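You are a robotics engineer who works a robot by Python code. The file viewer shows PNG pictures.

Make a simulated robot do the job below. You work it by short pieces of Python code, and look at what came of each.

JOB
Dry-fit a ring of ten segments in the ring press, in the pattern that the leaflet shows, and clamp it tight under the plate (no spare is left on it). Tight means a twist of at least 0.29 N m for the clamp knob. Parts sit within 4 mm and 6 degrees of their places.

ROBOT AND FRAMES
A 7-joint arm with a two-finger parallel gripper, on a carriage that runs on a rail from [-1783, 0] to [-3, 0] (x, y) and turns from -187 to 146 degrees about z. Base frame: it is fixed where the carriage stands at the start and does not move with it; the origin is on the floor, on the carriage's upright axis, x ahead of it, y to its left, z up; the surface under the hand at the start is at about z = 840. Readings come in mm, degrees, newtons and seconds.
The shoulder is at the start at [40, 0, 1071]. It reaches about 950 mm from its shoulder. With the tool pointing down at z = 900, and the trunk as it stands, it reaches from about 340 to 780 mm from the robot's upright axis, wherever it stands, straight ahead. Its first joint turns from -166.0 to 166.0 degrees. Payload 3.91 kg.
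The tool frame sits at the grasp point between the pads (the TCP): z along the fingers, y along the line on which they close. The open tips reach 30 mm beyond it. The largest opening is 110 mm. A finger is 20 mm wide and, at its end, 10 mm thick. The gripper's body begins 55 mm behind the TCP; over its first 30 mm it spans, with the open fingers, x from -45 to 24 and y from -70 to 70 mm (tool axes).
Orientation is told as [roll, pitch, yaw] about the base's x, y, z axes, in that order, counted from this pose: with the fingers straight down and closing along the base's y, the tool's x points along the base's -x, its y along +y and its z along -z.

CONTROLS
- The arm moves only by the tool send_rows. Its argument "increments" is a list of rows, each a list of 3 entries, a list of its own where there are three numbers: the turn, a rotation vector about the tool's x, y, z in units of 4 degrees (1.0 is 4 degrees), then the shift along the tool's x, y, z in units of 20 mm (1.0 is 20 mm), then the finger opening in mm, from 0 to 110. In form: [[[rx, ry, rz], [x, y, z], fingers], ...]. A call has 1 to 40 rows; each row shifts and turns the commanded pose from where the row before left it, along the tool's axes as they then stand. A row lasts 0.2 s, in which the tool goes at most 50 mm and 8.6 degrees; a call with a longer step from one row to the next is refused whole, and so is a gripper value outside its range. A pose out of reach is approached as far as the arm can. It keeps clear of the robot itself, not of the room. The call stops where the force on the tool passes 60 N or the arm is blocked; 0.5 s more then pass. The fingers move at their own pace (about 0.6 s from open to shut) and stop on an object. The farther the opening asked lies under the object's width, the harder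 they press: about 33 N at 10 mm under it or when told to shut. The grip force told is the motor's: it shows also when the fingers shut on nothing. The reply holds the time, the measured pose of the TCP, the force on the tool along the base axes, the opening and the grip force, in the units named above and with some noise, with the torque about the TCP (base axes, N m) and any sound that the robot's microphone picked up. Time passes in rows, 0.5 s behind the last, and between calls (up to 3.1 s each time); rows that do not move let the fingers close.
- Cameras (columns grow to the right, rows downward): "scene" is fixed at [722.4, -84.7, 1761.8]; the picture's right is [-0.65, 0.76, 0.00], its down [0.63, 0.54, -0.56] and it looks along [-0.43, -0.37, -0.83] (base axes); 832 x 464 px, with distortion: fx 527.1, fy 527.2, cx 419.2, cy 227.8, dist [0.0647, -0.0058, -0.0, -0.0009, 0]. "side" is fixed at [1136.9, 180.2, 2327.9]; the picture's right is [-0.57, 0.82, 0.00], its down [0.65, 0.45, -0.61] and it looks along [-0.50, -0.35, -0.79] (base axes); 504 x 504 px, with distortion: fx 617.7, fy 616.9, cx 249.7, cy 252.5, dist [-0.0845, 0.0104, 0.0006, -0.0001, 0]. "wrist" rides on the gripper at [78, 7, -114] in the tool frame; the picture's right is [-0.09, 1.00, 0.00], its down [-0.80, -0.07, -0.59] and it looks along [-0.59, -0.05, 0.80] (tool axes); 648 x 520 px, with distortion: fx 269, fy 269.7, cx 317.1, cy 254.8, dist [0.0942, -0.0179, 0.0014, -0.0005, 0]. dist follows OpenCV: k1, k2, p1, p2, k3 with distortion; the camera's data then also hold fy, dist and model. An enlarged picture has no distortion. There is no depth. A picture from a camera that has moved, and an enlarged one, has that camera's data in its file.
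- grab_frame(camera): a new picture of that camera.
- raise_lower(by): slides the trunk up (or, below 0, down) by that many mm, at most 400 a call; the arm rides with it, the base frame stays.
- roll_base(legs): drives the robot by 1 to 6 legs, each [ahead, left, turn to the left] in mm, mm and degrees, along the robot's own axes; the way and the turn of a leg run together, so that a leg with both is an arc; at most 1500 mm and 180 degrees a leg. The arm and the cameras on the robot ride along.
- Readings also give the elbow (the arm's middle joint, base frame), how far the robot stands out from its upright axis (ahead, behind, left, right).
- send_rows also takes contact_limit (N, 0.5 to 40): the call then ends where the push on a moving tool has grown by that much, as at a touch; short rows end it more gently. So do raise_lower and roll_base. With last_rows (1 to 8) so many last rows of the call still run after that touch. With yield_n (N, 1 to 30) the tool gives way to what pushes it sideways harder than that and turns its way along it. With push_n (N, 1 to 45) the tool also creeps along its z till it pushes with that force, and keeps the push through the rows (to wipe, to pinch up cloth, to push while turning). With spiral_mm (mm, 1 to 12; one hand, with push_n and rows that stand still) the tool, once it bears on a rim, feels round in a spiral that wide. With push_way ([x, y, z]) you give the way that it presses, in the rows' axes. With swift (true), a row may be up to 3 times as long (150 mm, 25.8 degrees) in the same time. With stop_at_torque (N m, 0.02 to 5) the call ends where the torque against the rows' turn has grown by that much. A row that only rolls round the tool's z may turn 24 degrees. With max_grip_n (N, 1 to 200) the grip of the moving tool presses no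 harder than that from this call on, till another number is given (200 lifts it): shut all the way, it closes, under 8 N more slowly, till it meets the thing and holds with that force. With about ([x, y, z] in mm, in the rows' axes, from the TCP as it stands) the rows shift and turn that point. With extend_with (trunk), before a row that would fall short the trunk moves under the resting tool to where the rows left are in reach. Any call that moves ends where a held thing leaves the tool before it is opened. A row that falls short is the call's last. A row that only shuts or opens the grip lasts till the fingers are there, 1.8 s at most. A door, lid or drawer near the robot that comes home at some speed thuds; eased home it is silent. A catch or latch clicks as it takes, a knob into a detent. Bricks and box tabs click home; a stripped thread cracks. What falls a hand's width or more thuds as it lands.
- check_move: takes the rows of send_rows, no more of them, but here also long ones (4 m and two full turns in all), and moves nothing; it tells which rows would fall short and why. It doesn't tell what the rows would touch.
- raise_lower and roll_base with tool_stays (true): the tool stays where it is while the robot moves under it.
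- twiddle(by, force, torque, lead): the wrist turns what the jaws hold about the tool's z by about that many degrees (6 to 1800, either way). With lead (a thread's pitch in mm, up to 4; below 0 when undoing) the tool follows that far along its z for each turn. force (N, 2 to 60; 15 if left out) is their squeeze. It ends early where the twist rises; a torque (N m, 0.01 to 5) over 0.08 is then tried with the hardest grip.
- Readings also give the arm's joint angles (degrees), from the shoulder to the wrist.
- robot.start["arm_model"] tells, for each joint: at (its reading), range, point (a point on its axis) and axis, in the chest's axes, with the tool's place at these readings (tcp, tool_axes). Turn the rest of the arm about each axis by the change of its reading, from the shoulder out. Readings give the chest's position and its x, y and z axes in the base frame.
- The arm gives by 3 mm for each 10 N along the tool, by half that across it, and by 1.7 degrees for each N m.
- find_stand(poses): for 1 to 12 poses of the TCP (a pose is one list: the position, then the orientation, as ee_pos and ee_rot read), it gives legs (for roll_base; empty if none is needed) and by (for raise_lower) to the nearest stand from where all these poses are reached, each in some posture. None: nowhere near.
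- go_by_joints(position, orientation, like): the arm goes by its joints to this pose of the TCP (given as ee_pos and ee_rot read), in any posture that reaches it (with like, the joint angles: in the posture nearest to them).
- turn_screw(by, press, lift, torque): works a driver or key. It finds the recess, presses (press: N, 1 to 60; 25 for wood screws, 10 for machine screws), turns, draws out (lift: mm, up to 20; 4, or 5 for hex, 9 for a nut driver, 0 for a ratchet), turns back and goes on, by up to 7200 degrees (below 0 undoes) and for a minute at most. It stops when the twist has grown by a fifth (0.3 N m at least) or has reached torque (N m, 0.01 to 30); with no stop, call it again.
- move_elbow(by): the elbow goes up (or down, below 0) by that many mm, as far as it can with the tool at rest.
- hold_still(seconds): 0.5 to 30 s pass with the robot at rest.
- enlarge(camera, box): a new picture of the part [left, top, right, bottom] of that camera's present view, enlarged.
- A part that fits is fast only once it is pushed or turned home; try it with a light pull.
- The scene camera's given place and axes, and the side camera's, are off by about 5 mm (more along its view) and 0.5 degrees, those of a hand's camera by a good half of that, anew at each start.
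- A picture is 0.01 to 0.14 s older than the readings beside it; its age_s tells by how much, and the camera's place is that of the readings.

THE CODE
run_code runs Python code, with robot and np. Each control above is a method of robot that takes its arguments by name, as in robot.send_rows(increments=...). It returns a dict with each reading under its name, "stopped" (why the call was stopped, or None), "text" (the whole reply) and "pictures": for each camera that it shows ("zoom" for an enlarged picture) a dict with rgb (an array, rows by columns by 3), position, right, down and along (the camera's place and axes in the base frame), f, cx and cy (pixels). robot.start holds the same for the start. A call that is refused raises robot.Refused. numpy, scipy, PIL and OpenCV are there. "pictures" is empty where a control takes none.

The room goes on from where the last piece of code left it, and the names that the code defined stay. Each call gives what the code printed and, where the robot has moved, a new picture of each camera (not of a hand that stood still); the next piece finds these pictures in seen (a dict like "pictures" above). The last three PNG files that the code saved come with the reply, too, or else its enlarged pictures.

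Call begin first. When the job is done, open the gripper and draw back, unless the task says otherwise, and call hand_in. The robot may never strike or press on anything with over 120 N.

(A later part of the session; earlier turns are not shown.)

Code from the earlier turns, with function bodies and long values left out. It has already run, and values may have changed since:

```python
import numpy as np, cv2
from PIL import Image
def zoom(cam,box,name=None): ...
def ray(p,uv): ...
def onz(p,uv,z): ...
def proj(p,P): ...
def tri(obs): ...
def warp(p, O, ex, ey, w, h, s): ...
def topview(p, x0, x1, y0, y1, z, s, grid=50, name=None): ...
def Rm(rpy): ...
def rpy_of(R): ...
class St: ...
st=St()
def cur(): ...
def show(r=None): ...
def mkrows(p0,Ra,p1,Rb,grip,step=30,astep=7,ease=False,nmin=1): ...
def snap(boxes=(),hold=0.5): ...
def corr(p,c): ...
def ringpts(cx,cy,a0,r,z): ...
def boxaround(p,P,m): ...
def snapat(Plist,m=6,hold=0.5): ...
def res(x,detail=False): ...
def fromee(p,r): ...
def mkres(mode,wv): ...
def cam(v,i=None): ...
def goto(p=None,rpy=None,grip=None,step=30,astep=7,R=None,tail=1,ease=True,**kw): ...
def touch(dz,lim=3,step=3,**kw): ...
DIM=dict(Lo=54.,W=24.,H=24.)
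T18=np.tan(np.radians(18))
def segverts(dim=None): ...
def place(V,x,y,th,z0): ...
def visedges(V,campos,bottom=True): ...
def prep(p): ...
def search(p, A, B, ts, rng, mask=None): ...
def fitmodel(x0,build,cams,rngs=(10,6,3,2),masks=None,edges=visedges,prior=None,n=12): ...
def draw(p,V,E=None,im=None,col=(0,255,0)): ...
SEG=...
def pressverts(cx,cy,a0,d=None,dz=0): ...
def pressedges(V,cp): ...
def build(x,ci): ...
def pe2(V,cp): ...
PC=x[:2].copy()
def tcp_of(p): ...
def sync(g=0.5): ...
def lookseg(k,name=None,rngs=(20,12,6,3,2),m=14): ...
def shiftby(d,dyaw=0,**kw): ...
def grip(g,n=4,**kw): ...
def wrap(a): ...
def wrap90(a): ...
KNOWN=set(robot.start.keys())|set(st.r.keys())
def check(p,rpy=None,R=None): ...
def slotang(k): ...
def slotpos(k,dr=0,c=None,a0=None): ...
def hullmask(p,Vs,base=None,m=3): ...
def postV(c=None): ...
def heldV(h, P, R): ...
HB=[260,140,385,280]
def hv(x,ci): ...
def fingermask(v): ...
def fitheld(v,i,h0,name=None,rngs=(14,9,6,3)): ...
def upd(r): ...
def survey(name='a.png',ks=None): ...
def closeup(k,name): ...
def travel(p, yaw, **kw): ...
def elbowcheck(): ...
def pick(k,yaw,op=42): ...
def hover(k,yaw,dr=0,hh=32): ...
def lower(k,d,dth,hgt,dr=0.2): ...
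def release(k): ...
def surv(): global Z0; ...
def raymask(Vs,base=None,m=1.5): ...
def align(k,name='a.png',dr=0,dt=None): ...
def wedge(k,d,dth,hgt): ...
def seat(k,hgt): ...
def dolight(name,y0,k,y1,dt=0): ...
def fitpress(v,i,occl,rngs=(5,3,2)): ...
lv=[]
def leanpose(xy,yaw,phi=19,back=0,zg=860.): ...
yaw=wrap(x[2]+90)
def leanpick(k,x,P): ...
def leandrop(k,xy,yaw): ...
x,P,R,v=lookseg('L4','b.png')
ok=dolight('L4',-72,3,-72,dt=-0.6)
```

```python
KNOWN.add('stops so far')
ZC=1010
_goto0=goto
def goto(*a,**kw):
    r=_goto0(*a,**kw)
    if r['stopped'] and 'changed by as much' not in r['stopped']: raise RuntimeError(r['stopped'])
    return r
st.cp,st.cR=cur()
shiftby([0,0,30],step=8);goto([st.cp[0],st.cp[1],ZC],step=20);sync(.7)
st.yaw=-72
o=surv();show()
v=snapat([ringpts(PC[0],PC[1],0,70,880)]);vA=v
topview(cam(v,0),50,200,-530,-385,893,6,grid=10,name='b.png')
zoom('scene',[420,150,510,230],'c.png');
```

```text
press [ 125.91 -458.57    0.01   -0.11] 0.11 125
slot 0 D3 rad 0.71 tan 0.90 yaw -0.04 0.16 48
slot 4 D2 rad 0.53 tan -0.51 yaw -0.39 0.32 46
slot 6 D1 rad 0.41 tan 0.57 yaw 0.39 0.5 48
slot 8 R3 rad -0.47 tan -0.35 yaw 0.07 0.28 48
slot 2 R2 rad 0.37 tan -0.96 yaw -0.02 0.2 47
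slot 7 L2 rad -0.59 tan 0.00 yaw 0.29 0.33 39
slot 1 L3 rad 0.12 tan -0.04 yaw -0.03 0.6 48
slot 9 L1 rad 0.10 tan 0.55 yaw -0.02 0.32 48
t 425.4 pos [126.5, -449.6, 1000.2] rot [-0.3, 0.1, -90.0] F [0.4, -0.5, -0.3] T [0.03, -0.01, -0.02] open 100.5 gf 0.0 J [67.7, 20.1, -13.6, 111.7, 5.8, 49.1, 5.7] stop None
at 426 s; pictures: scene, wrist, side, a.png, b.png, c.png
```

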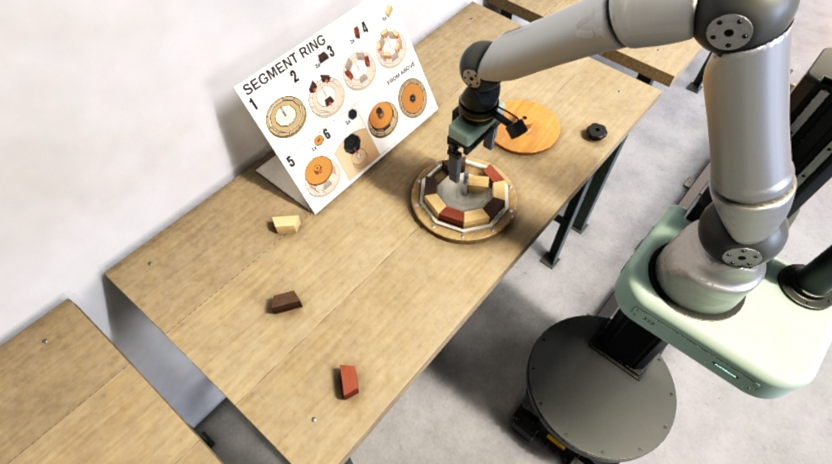

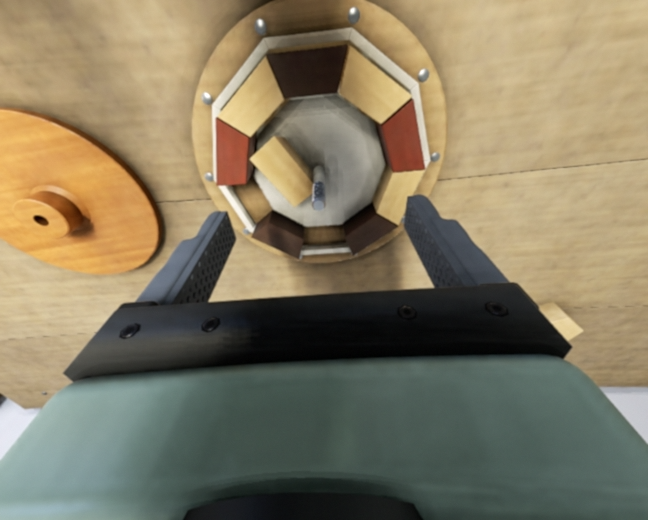

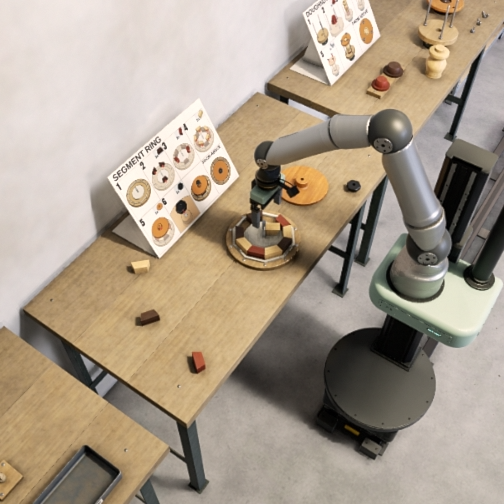

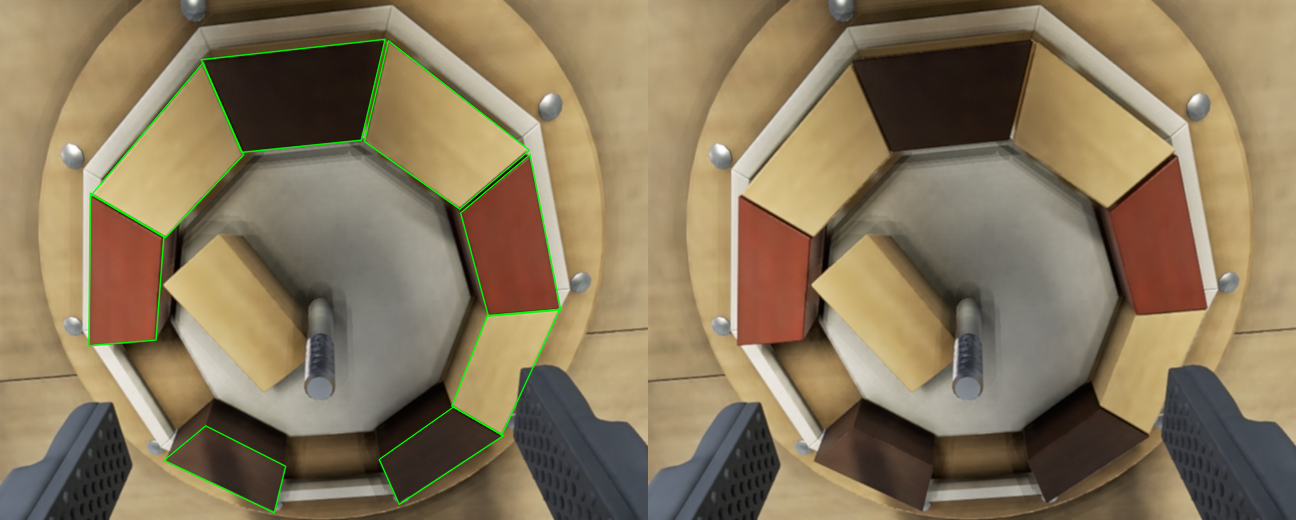

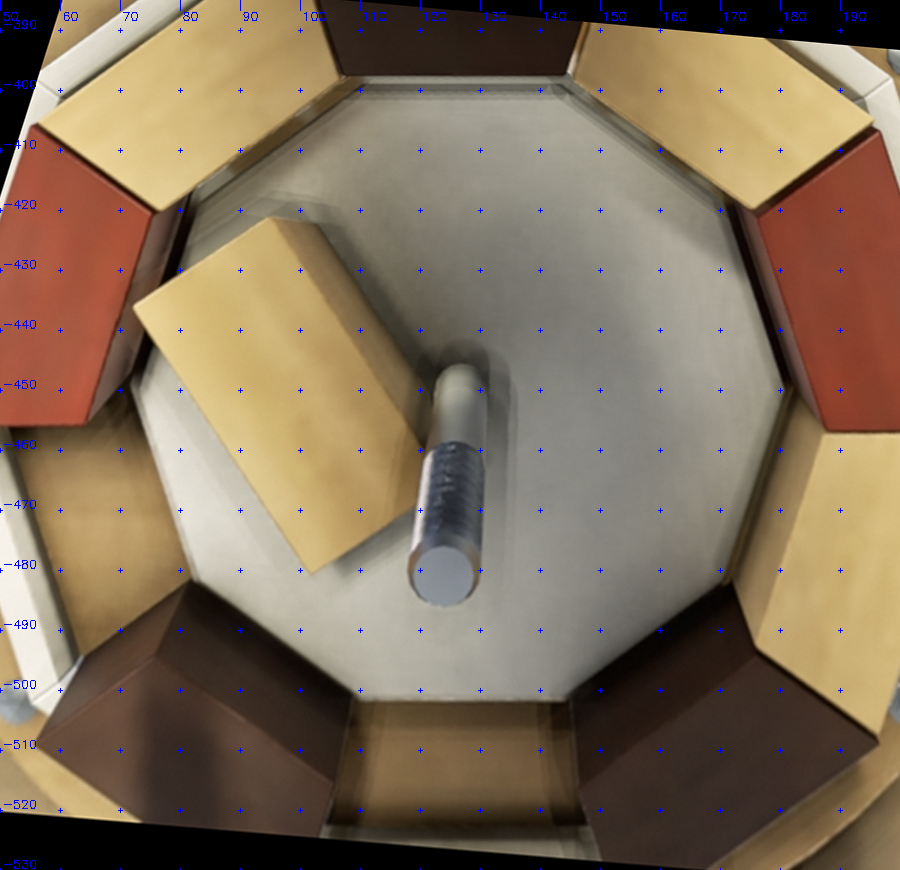

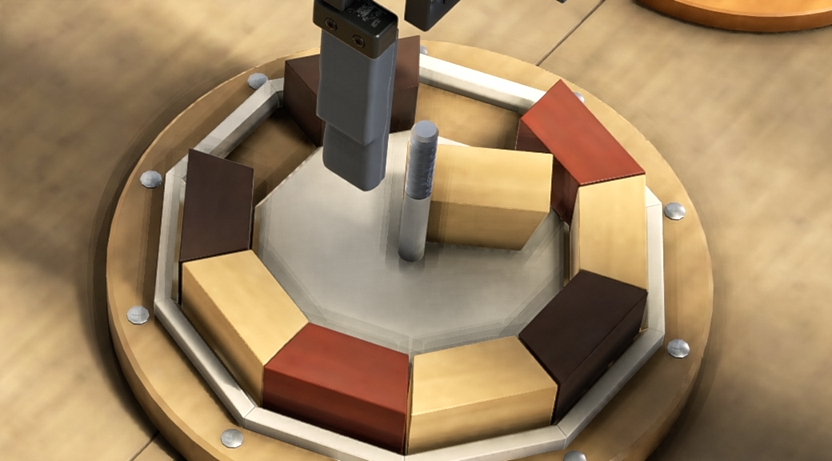

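```python
def sideverts():
    Lo,W,H=DIM['Lo'],DIM['W'],DIM['H'];Li=Lo-2*W*T18
    q=lambda L,z:np.array([[H/2,-L/2,z],[H/2,L/2,z],[-H/2,L/2,z],[-H/2,-L/2,z]])
    return np.r_[q(Li,0),q(Lo,W)]
def lookside(x0,z0,name,rngs=(14,8,5,3),post=True):
    V=place(sideverts(),*x0,z0);v=snapat([V],m=25);p=cam(v,0)
    x,e,n=fitmodel(x0,lambda x,ci:place(sideverts(),*x,z0),[p],rngs,[raymask([postV()],fingermask(v))])
    P,R=tcp_of(p);print(np.round(x,2),round(e,2),n,'tcp',np.round(P,1),'rel',np.round(R.T@(np.r_[x[:2],P[2]]-P),2),'post rel',np.round(R.T@(np.r_[PC,P[2]]-P),1))
    Image.fromarray(draw(p,place(sideverts(),*x,z0))).save(name)
    return x,P,R
xs=np.array([98.5,-451,33.5]);u=np.array([-np.cos(np.radians(-56.5)),-np.sin(np.radians(-56.5))])
travel(np.r_[xs[:2]+1.5*u,990],-56.5,grip=37);sync()
xs,P,R=lookside(xs,867.5,'a.png')
shiftby(np.r_[xs[:2]+1.5*u-P[:2],0]);
r=shiftby([0,0,935-P[2]],step=5,ease=False,contact_limit=3);show()
xs,P,R=lookside(xs,867.5,'b.png')
zoom('scene',[420,130,520,230],'c.png');
```

```text
[  99.23 -451.     33.45] 0.5 46 tcp [  97.6 -450.8  989.4] rel [-1.11  1.26 -0.  ] post rel [-22.3  20.1  -0.1]
t 431.4 pos [98.7, -449.5, 938.0] rot [0.2, 0.4, -56.7] F [0.1, 0.0, 0.2] T [-0.03, 0.01, -0.02] open 37.2 gf 0.0 J [77.8, 25.7, -5.9, 115.3, 4.0, 39.6, -29.4] stop None
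[  99.02 -452.04   33.58] 0.38 46 tcp [  98.7 -449.5  937.9] rel [-2.35 -1.11 -0.02] post rel [-22.8  18.4  -0.1]
at 432 s; pictures: scene, wrist, side, a.png, b.png, c.png
```

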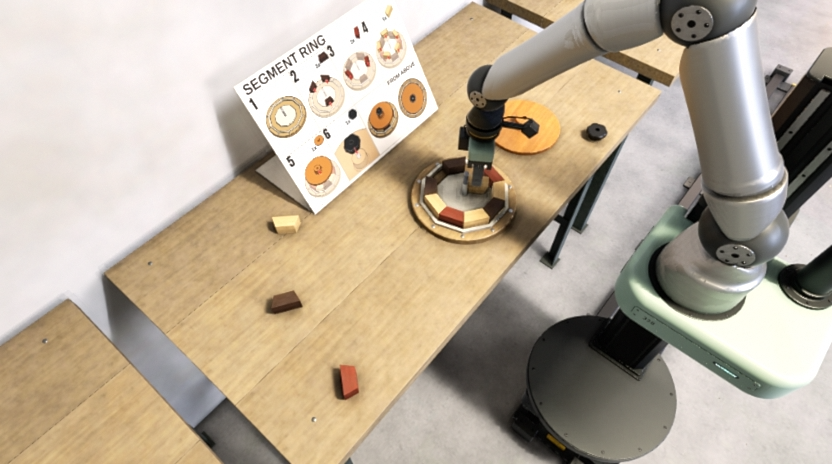

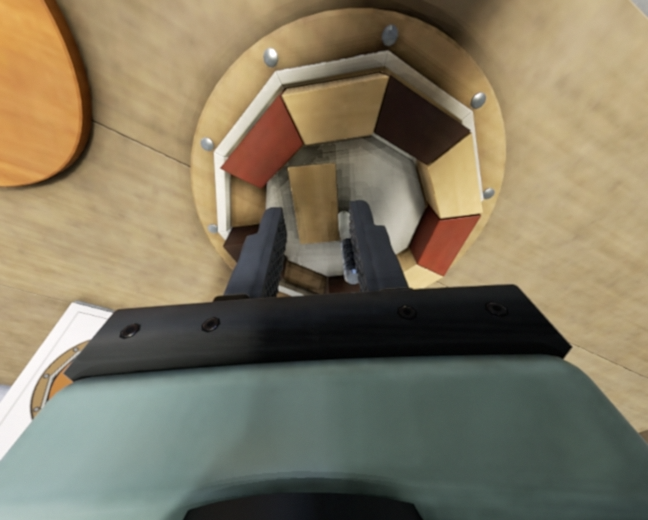

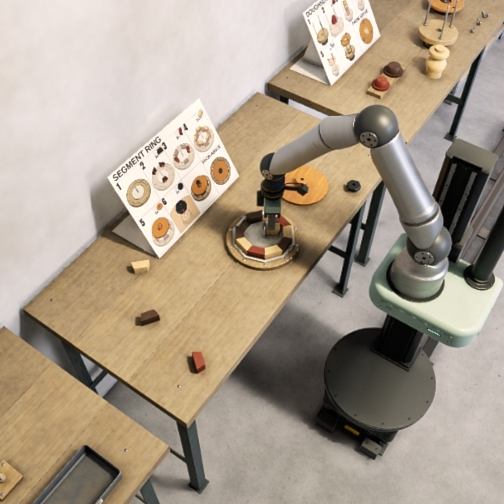

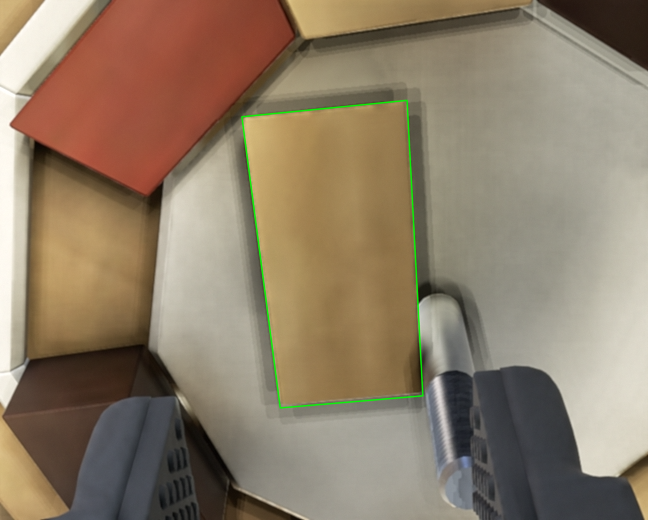

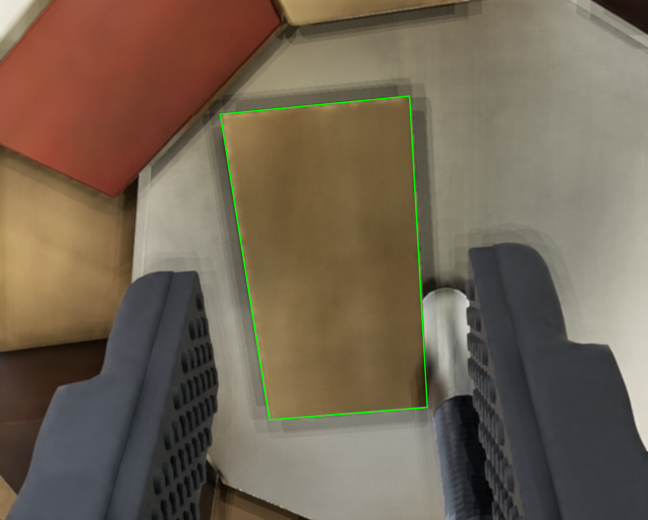

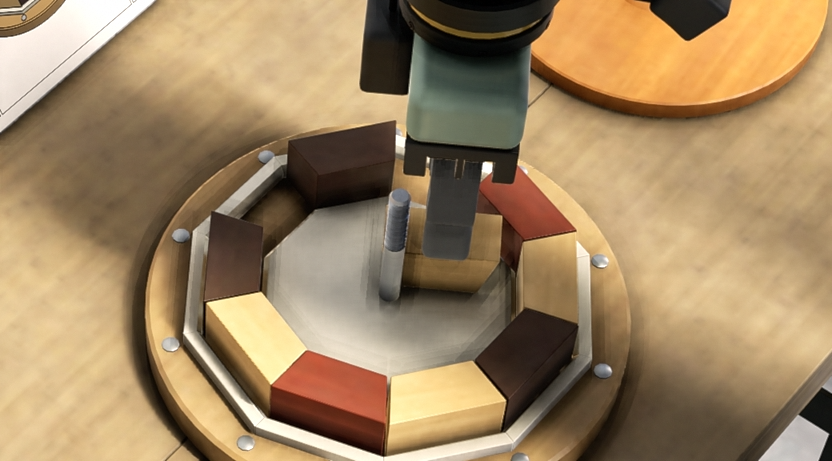

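```python
shiftby(R@np.array([-0.5,-1.8,0]))
r=shiftby([0,0,906-P[2]],step=2.5,ease=False,contact_limit=3);show();assert not r['stopped']
xs,P,R=lookside(xs,867.5,'a.png')
grip(0,5);r=upd(robot.hold_still(seconds=.5));show();assert 25<r['opening']<29
st.zl=r['ee_pos'][2]
r=shiftby(R@np.array([0,-1.5,0])+[0,0,12],step=2,ease=False,contact_limit=6);show()
r=shiftby(R@np.array([3,-3,0])+[0,0,75],step=5,ease=False,contact_limit=6);show();assert not r['stopped']
goto([st.cp[0],st.cp[1],ZC])
v=snap([HB]);Image.fromarray(v['z'][0]['rgb']).save('b.png')
```

```text
t 435.5 pos [96.6, -451.0, 902.6] rot [0.2, 0.4, -56.7] F [0.2, 0.3, 0.1] T [-0.06, 0.03, -0.01] open 37.2 gf 0.1 J [78.4, 29.6, -5.5, 115.9, 4.8, 35.2, -30.3] stop None
[  98.97 -450.73   34.05] 0.28 32 tcp [  96.9 -451.1  902.6] rel [-0.79  1.95  0.  ] post rel [-22.4  20.8  -0.1]
t 437.9 pos [96.6, -451.1, 902.5] rot [0.2, 0.4, -56.7] F [-0.4, -0.7, -0.4] T [0.03, 0.03, 0.02] open 26.9 gf 33.3 J [78.4, 29.6, -5.6, 115.9, 4.8, 35.2, -30.3] stop None
t 439.7 pos [96.3, -452.2, 915.2] rot [0.2, 0.4, -56.7] F [0.8, 0.0, -0.1] T [-0.01, 0.01, -0.01] open 26.9 gf 32.7 J [78.3, 28.2, -5.8, 115.4, 4.6, 37.0, -30.3] stop None
t 443.3 pos [90.8, -450.1, 992.6] rot [0.2, 0.4, -56.7] F [-1.0, 0.3, 0.1] T [0.0, 0.01, 0.01] open 26.9 gf 32.6 J [77.6, 20.3, -7.2, 112.8, 3.4, 47.5, -29.9] stop None
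at 445 s; pictures: scene, wrist, side, a.png, b.png
```

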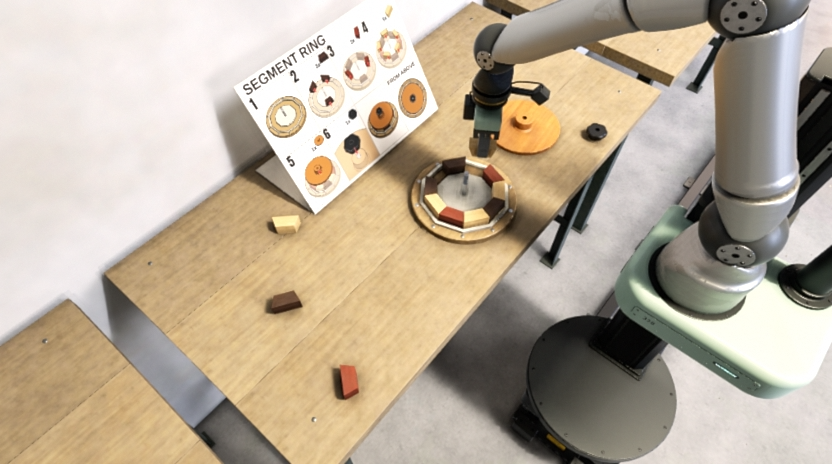

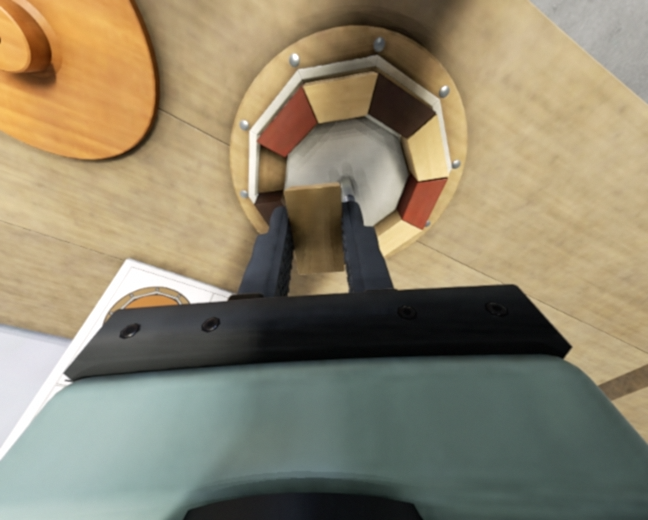

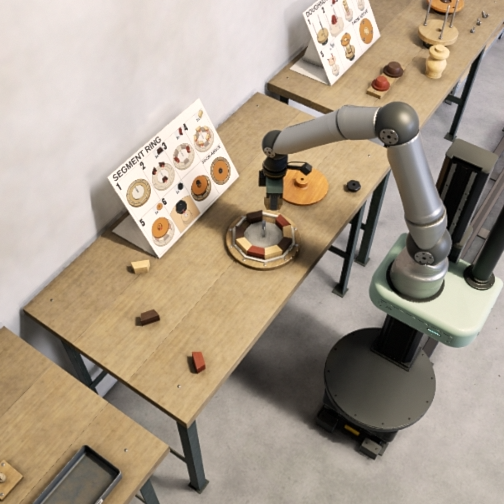

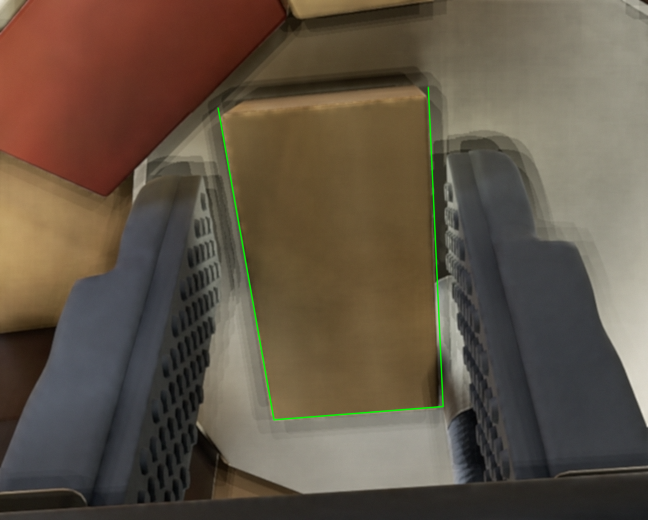

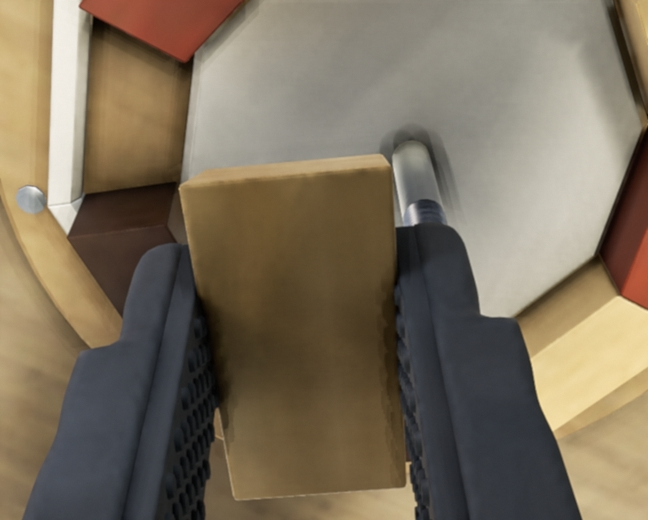

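```python
travel([370,-440,ZC],-48);sync()
goto([370,-440,st.zl-25+8],[0,0,-48],step=18)
r=touch(14,3,1.0);show();assert r['stopped']
grip(44,4);shiftby([0,0,20],step=6);shiftby([0,0,40],step=20)
xs,P,R=lookside([370,-440,42],842,'a.png')
def flippose(G,yaw,pitch,back=0,d=9):
    R=Rm([0,pitch,yaw]);return np.array(G,float)-R[:,2]*(30-d+back),R
yw=wrap(xs[2]-180);Sd=np.array([np.cos(np.radians(xs[2])),np.sin(np.radians(xs[2])),0])
G=np.r_[xs[:2],865.5]+5*Sd
goto([370,-440,980],[0,0,yw],grip=70);st.yaw=yw;show()
for pitch in(-45,45):
    Pp,Rp=flippose(G,yw,pitch,60);print(np.round(Pp),check(Pp,R=Rp))
```

```text
STOPPED stopped in row 11: the force on the tool changed by as much as was asked; the commanded po
t 452.6 pos [367.9, -439.3, 879.2] rot [0.1, -0.1, -48.1] F [0.8, -0.4, 0.7] T [-0.02, 0.03, -0.01] open 26.9 gf 33.3 J [53.5, 41.9, 0.2, 96.6, -0.1, 41.3, -5.1] stop stopped in row 11: the force on the tool changed by as much as was asked; the commanded pose now lies on the row's line, as far along as the tool got
[ 370.49 -441.44   42.03] 0.36 48 tcp [ 370.3 -441.2  937.9] rel [-0.3  -0.07  0.  ] post rel [ 149.7 -193.2   -0.7]
t 460.2 pos [370.2, -440.7, 978.4] rot [0.1, 0.0, -138.0] F [-0.4, -0.2, -0.3] T [0.03, -0.02, -0.01] open 69.6 gf 0.0 J [36.9, 34.8, -22.8, 93.8, 15.8, 54.5, 72.8] stop None
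[ 417. -400.  923.] every row is in reach
[ 332. -476.  923.] every row is in reach
at 460 s; pictures: scene, wrist, side, a.png
```

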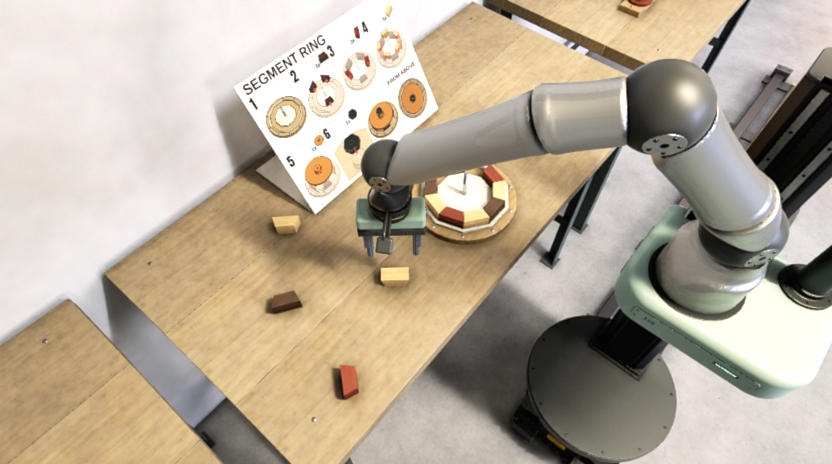

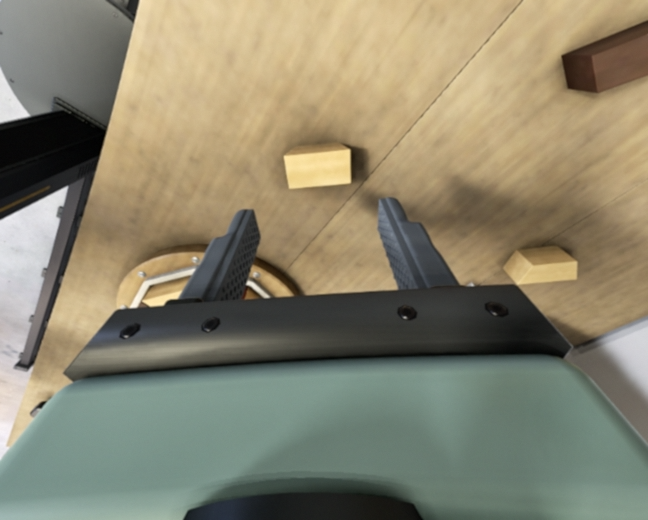

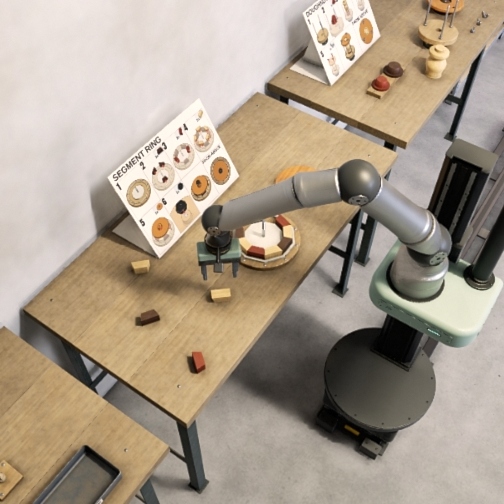

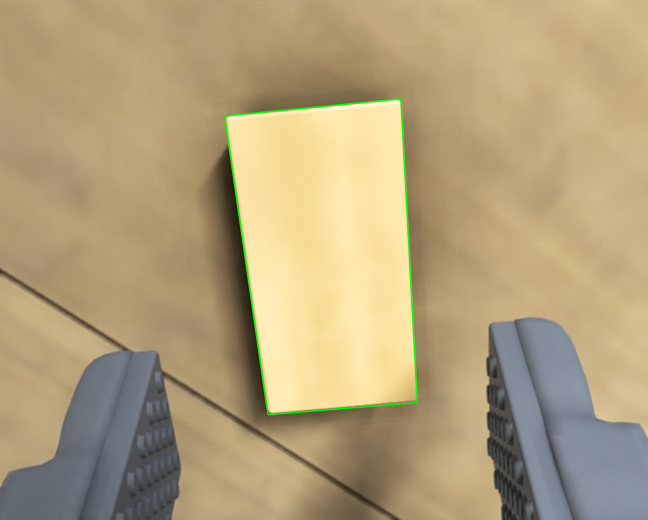

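```python
sync()
Pp,Rp=flippose(G,yw,-45,70)
goto(Pp+[0,0,25],R=Rp,astep=5);show();print(st.r['elbow'])
Pp,Rp=flippose(G,yw,-45,30)
r=goto(Pp,R=Rp,step=5,ease=True,contact_limit=4);show();assert not r['stopped']
xs2,P,R=lookside(xs,842,'a.png')
zoom('side',[170,230,300,360],'b.png');
```

```text
t 463.1 pos [422.9, -394.3, 953.1] rot [-0.1, -45.0, -138.1] F [0.7, 0.3, 0.4] T [-0.02, 0.0, -0.01] open 69.6 gf 0.2 J [3.1, 51.8, -43.1, 90.7, -13.5, 58.1, 110.2] stop None
[354.7, -40.2, 1286.8]
t 466.4 pos [400.6, -413.6, 900.0] rot [-0.1, -45.0, -138.2] F [0.4, -0.3, -0.2] T [0.0, -0.02, -0.07] open 69.6 gf 0.1 J [5.8, 56.6, -42.2, 92.6, -12.4, 51.2, 111.2] stop None
[ 369.09 -441.27   40.07] 0.89 67 tcp [ 400.4 -413.5  899.9] rel [-29.63  -0.13  29.63] post rel [-165.5 -148.8  165.7]
at 467 s; pictures: scene, wrist, side, a.png, b.png
```

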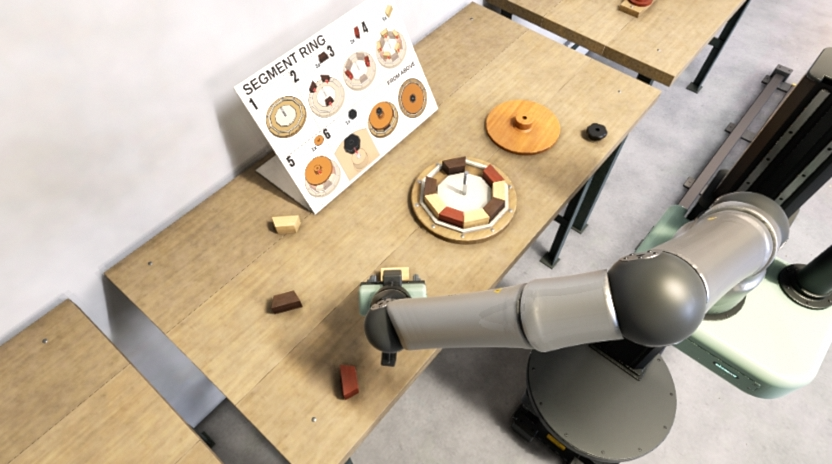

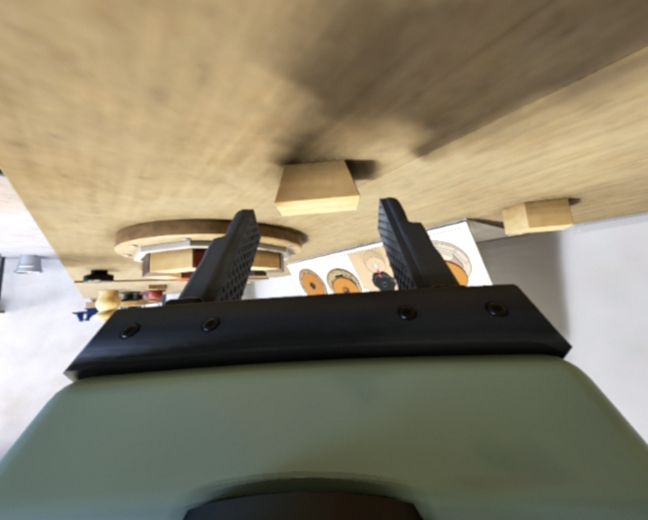

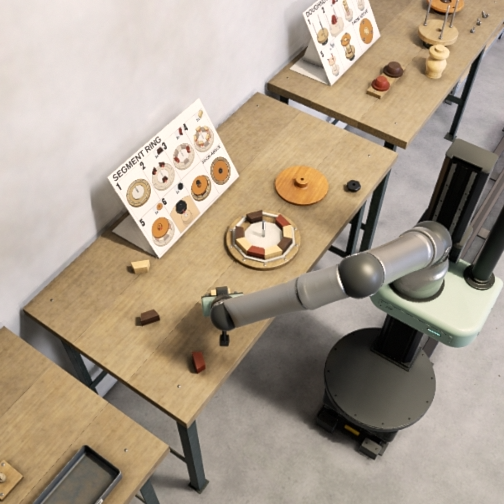

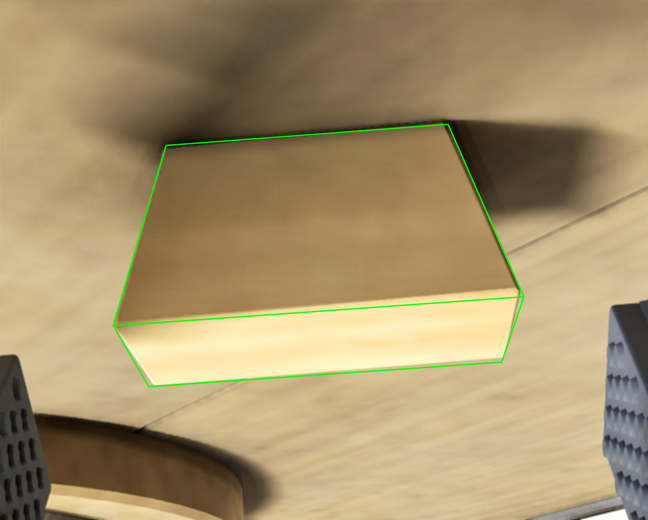

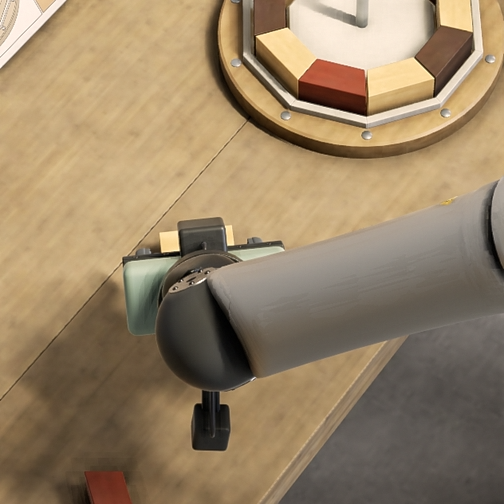

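```python
Pp,Rp=flippose(G,yw,-45,0,d=10)
r=goto(Pp,R=Rp,step=3,ease=True,contact_limit=4);show();assert not r['stopped']
v=snap([[220,120,420,300]]);Image.fromarray(v['z'][0]['rgb']).save('a.png')
grip(42,5);r=upd(robot.hold_still(seconds=.5));show();assert 48<r['opening']<56
shiftby([0,0,10],step=3);shiftby([0,0,35],step=10);show()
v=snap([[220,120,420,300]]);Image.fromarray(v['z'][0]['rgb']).save('b.png');vf=v
```

```text
t 469.9 pos [384.7, -427.5, 878.6] rot [-0.1, -45.0, -138.1] F [-0.6, -0.5, 0.1] T [-0.04, 0.01, -0.01] open 69.6 gf 0.1 J [7.8, 58.7, -42.0, 93.4, -12.2, 47.6, 111.1] stop None
t 472.5 pos [384.8, -427.6, 878.6] rot [-0.1, -45.0, -138.1] F [0.5, 0.9, 0.1] T [0.0, 0.02, 0.02] open 52.7 gf 33.4 J [7.8, 58.7, -42.0, 93.4, -12.2, 47.6, 111.1] stop None
t 475.5 pos [385.4, -427.4, 925.3] rot [-0.1, -45.0, -138.2] F [0.6, 0.1, -1.0] T [-0.01, 0.02, 0.01] open 52.7 gf 32.8 J [6.7, 54.0, -43.9, 93.8, -13.2, 51.0, 108.6] stop None
at 476 s; pictures: scene, wrist, side, a.png, b.png
```

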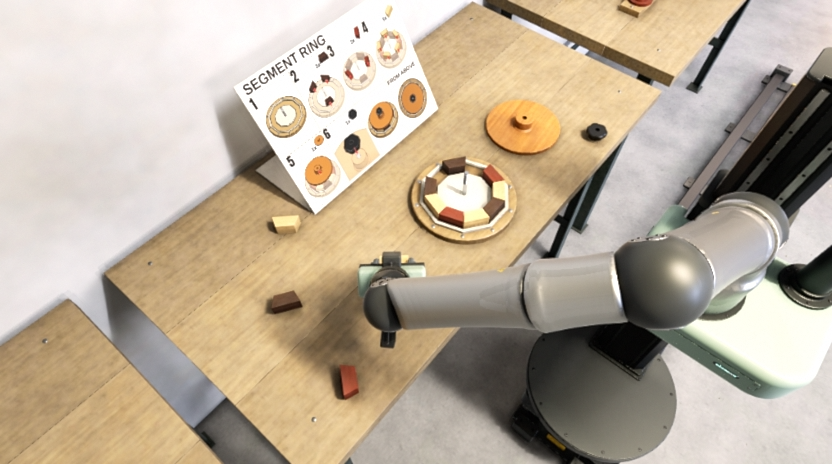

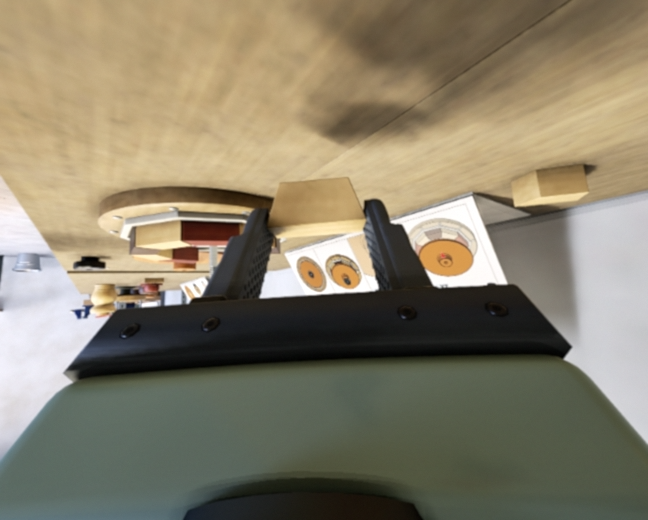

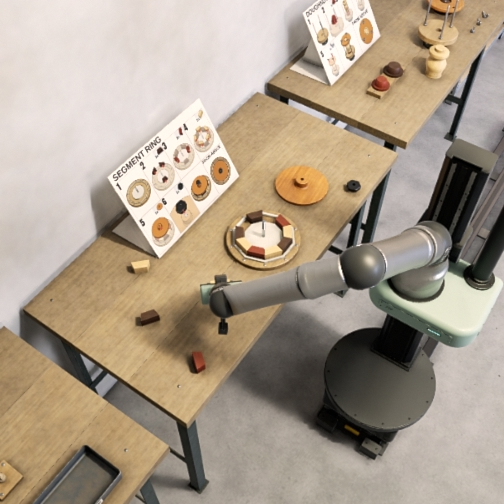

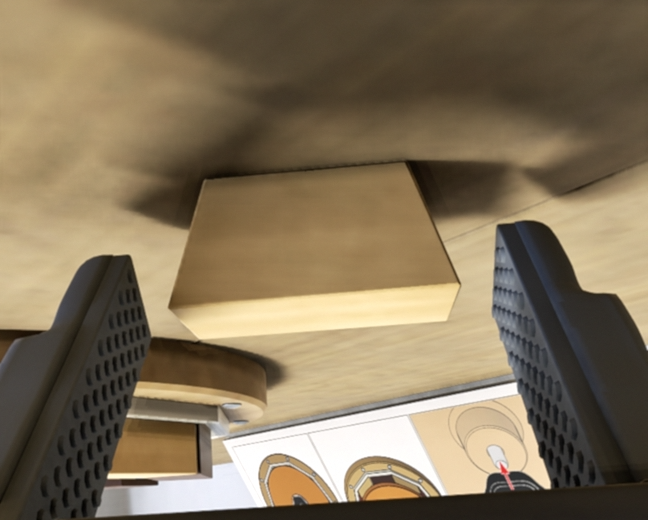

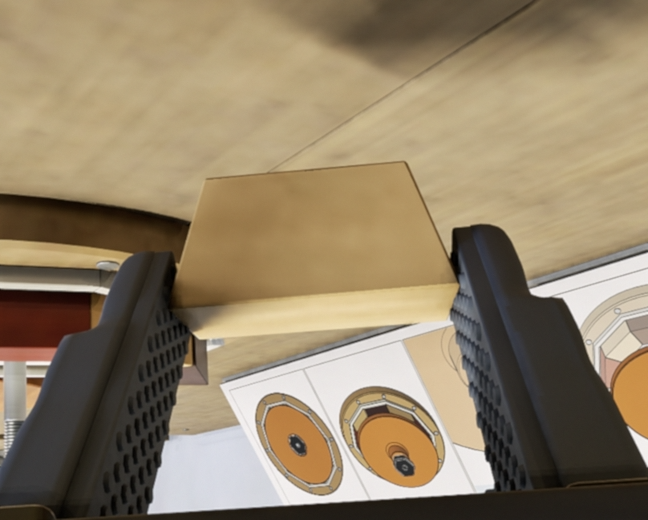

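```python
goto([385,-430,945],[0,0,yw],astep=4);show()
G2=np.array([390,-425,859.5])
Pp,Rp=flippose(G2,yw,45,0,d=10)
goto(Pp+[0,0,55],R=Rp,astep=4);show();print(st.r['elbow']);sync()
goto(Pp+[0,0,10],R=Rp,step=8)
v=snap([[220,120,420,300]]);Image.fromarray(v['z'][0]['rgb']).save('a.png');show()
r=touch(15,3,1.0);show()
v=snap([[220,120,420,300]]);Image.fromarray(v['z'][0]['rgb']).save('b.png')
zoom('scene',[350,230,450,320],'c.png');
```

```text
t 479.1 pos [385.9, -429.9, 945.1] rot [0.0, 0.3, -137.9] F [0.7, 0.8, 0.2] T [0.01, -0.01, -0.01] open 52.7 gf 33.3 J [38.7, 37.1, -17.6, 94.6, 13.8, 50.6, 76.2] stop None
t 482.2 pos [379.2, -434.1, 927.7] rot [0.0, 45.2, -137.9] F [0.6, 0.4, 0.1] T [0.04, 0.03, 0.02] open 52.7 gf 33.4 J [68.3, 46.4, 2.5, 89.5, 44.3, 68.6, 45.7] stop None
[154.0, -277.1, 1304.7]
t 484.6 pos [379.2, -434.3, 884.2] rot [0.1, 44.6, -137.9] F [0.8, -0.1, 0.3] T [-0.01, 0.0, 0.02] open 52.7 gf 33.5 J [68.2, 50.9, 2.6, 89.1, 44.9, 65.2, 42.8] stop None
STOPPED stopped in row 11: the force on the tool changed by as much as was asked; the commanded po
t 487.3 pos [380.7, -434.8, 874.4] rot [0.1, 44.7, -137.8] F [0.0, 0.0, 0.4] T [0.01, -0.03, 0.05] open 52.7 gf 33.0 J [68.2, 52.0, 2.6, 88.7, 45.1, 64.7, 42.3] stop stopped in row 11: the force on the tool changed by as much as was asked; the commanded pose now lies on the row's line, as far along as the tool got
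at 488 s; pictures: scene, wrist, side, a.png, b.png, c.png
```

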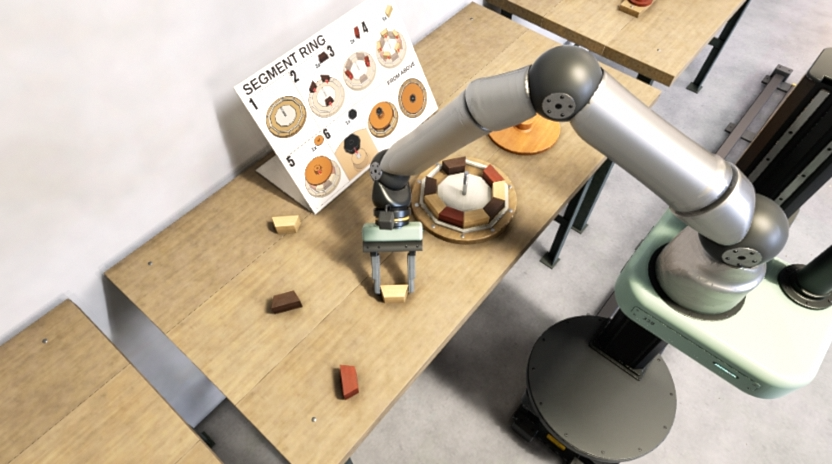

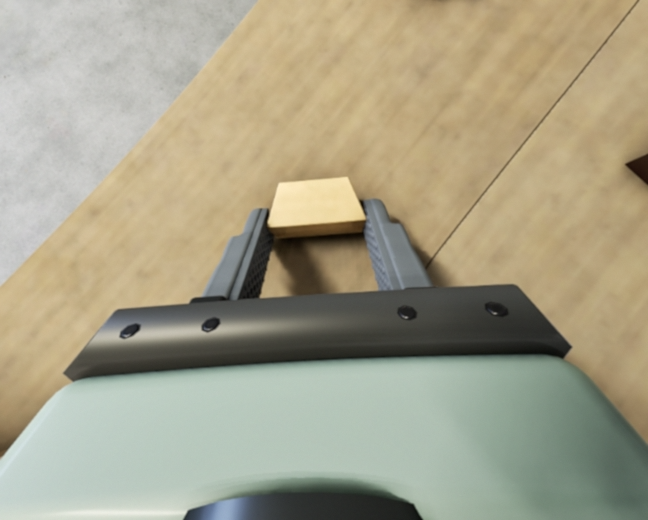

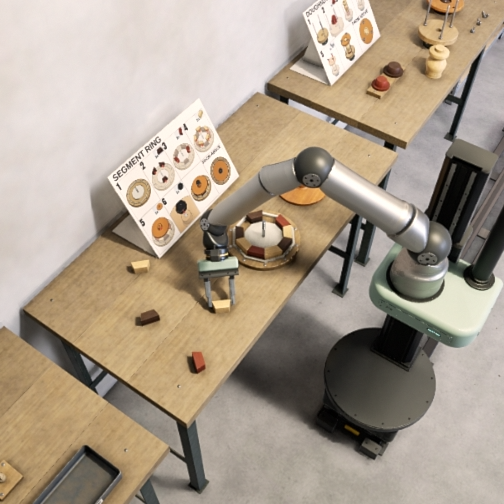

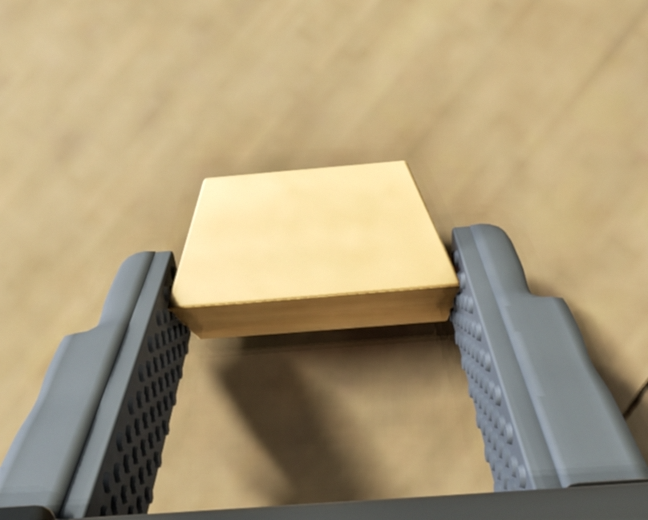

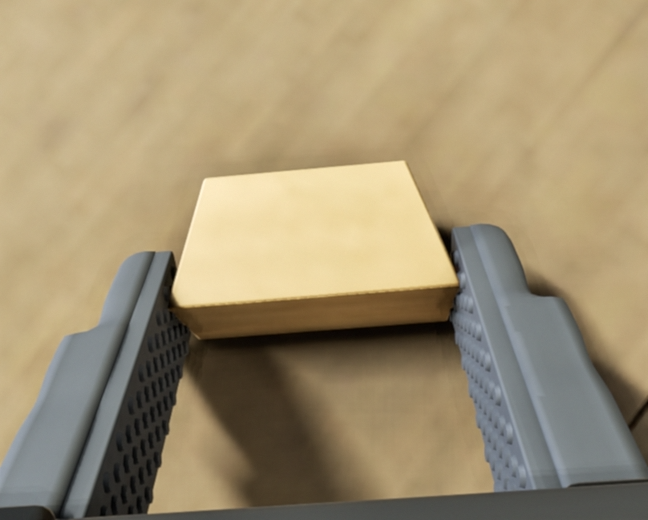

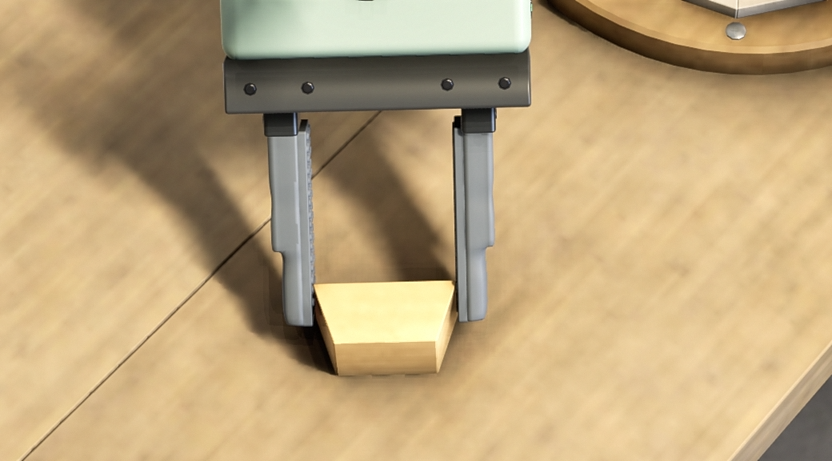

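```python
grip(72,4);shiftby([0,0,20],step=6);shiftby([0,0,40],step=15)
goto([390,-425,970],[0,0,yw],astep=6);st.yaw=yw
SEG['L4']=(400,-416.5,-138)
travel([400,-416.5,960],-48,grip=42)
x,P,R,v=lookseg('L4','a.png');SEG['L4']=tuple(x)
st.dt=-0.7
pick('L4',-48,op=40)
d,dth,hgt=hover(3,-72,dr=6,hh=36)
```

```text
L4 [ 399.89 -416.93 -137.78] err 0.62 60 tcp [ 400.  -415.1  960. ] [ -0.3   0.1 -48.1] rel(tool) [-1.3  -1.36  0.01]
L4 [ 401.44 -417.24 -138.15] err 0.49 72 tcp [ 400.9 -416.4  915.3] [ -0.3   0.1 -48.1] rel(tool) [-0.95 -0.18 -0.  ]
L4 [ 401.38 -418.01 -137.65] err 0.21 56 tcp [ 400.8 -418.1  885.2] [ -0.3   0.1 -48.2] rel(tool) [-0.33  0.53 -0.  ]
t 506.5 pos [400.4, -418.7, 885.2] rot [-0.3, 0.1, -48.2] F [-0.4, 0.2, 0.3] T [0.02, -0.03, -0.03] open 23.7 gf 32.6 J [50.8, 41.7, 2.1, 95.7, -2.5, 42.7, 0.8] stop None
held [  0.65   0.02  44.02 -89.69   0.59] z prior 44.0 0.26 53
t 516.0 pos [52.9, -484.1, 938.9] rot [0.4, -0.1, -71.8] F [0.2, 0.2, 0.0] T [0.02, -0.01, 0.02] open 23.7 gf 33.0 J [82.7, 28.8, -7.5, 109.4, 5.8, 42.2, -21.7] stop None
press [ 125.91 -459.35    0.05   -0.08] 0.1 16 | need rad 1.12 tan -0.42 yaw 0.17, height 36.1 tilt [ 0.31 -0.11] F [0.34, 0.13, -0.29]
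at 517 s; pictures: scene, wrist, side, a.png, b.png, c.png
```

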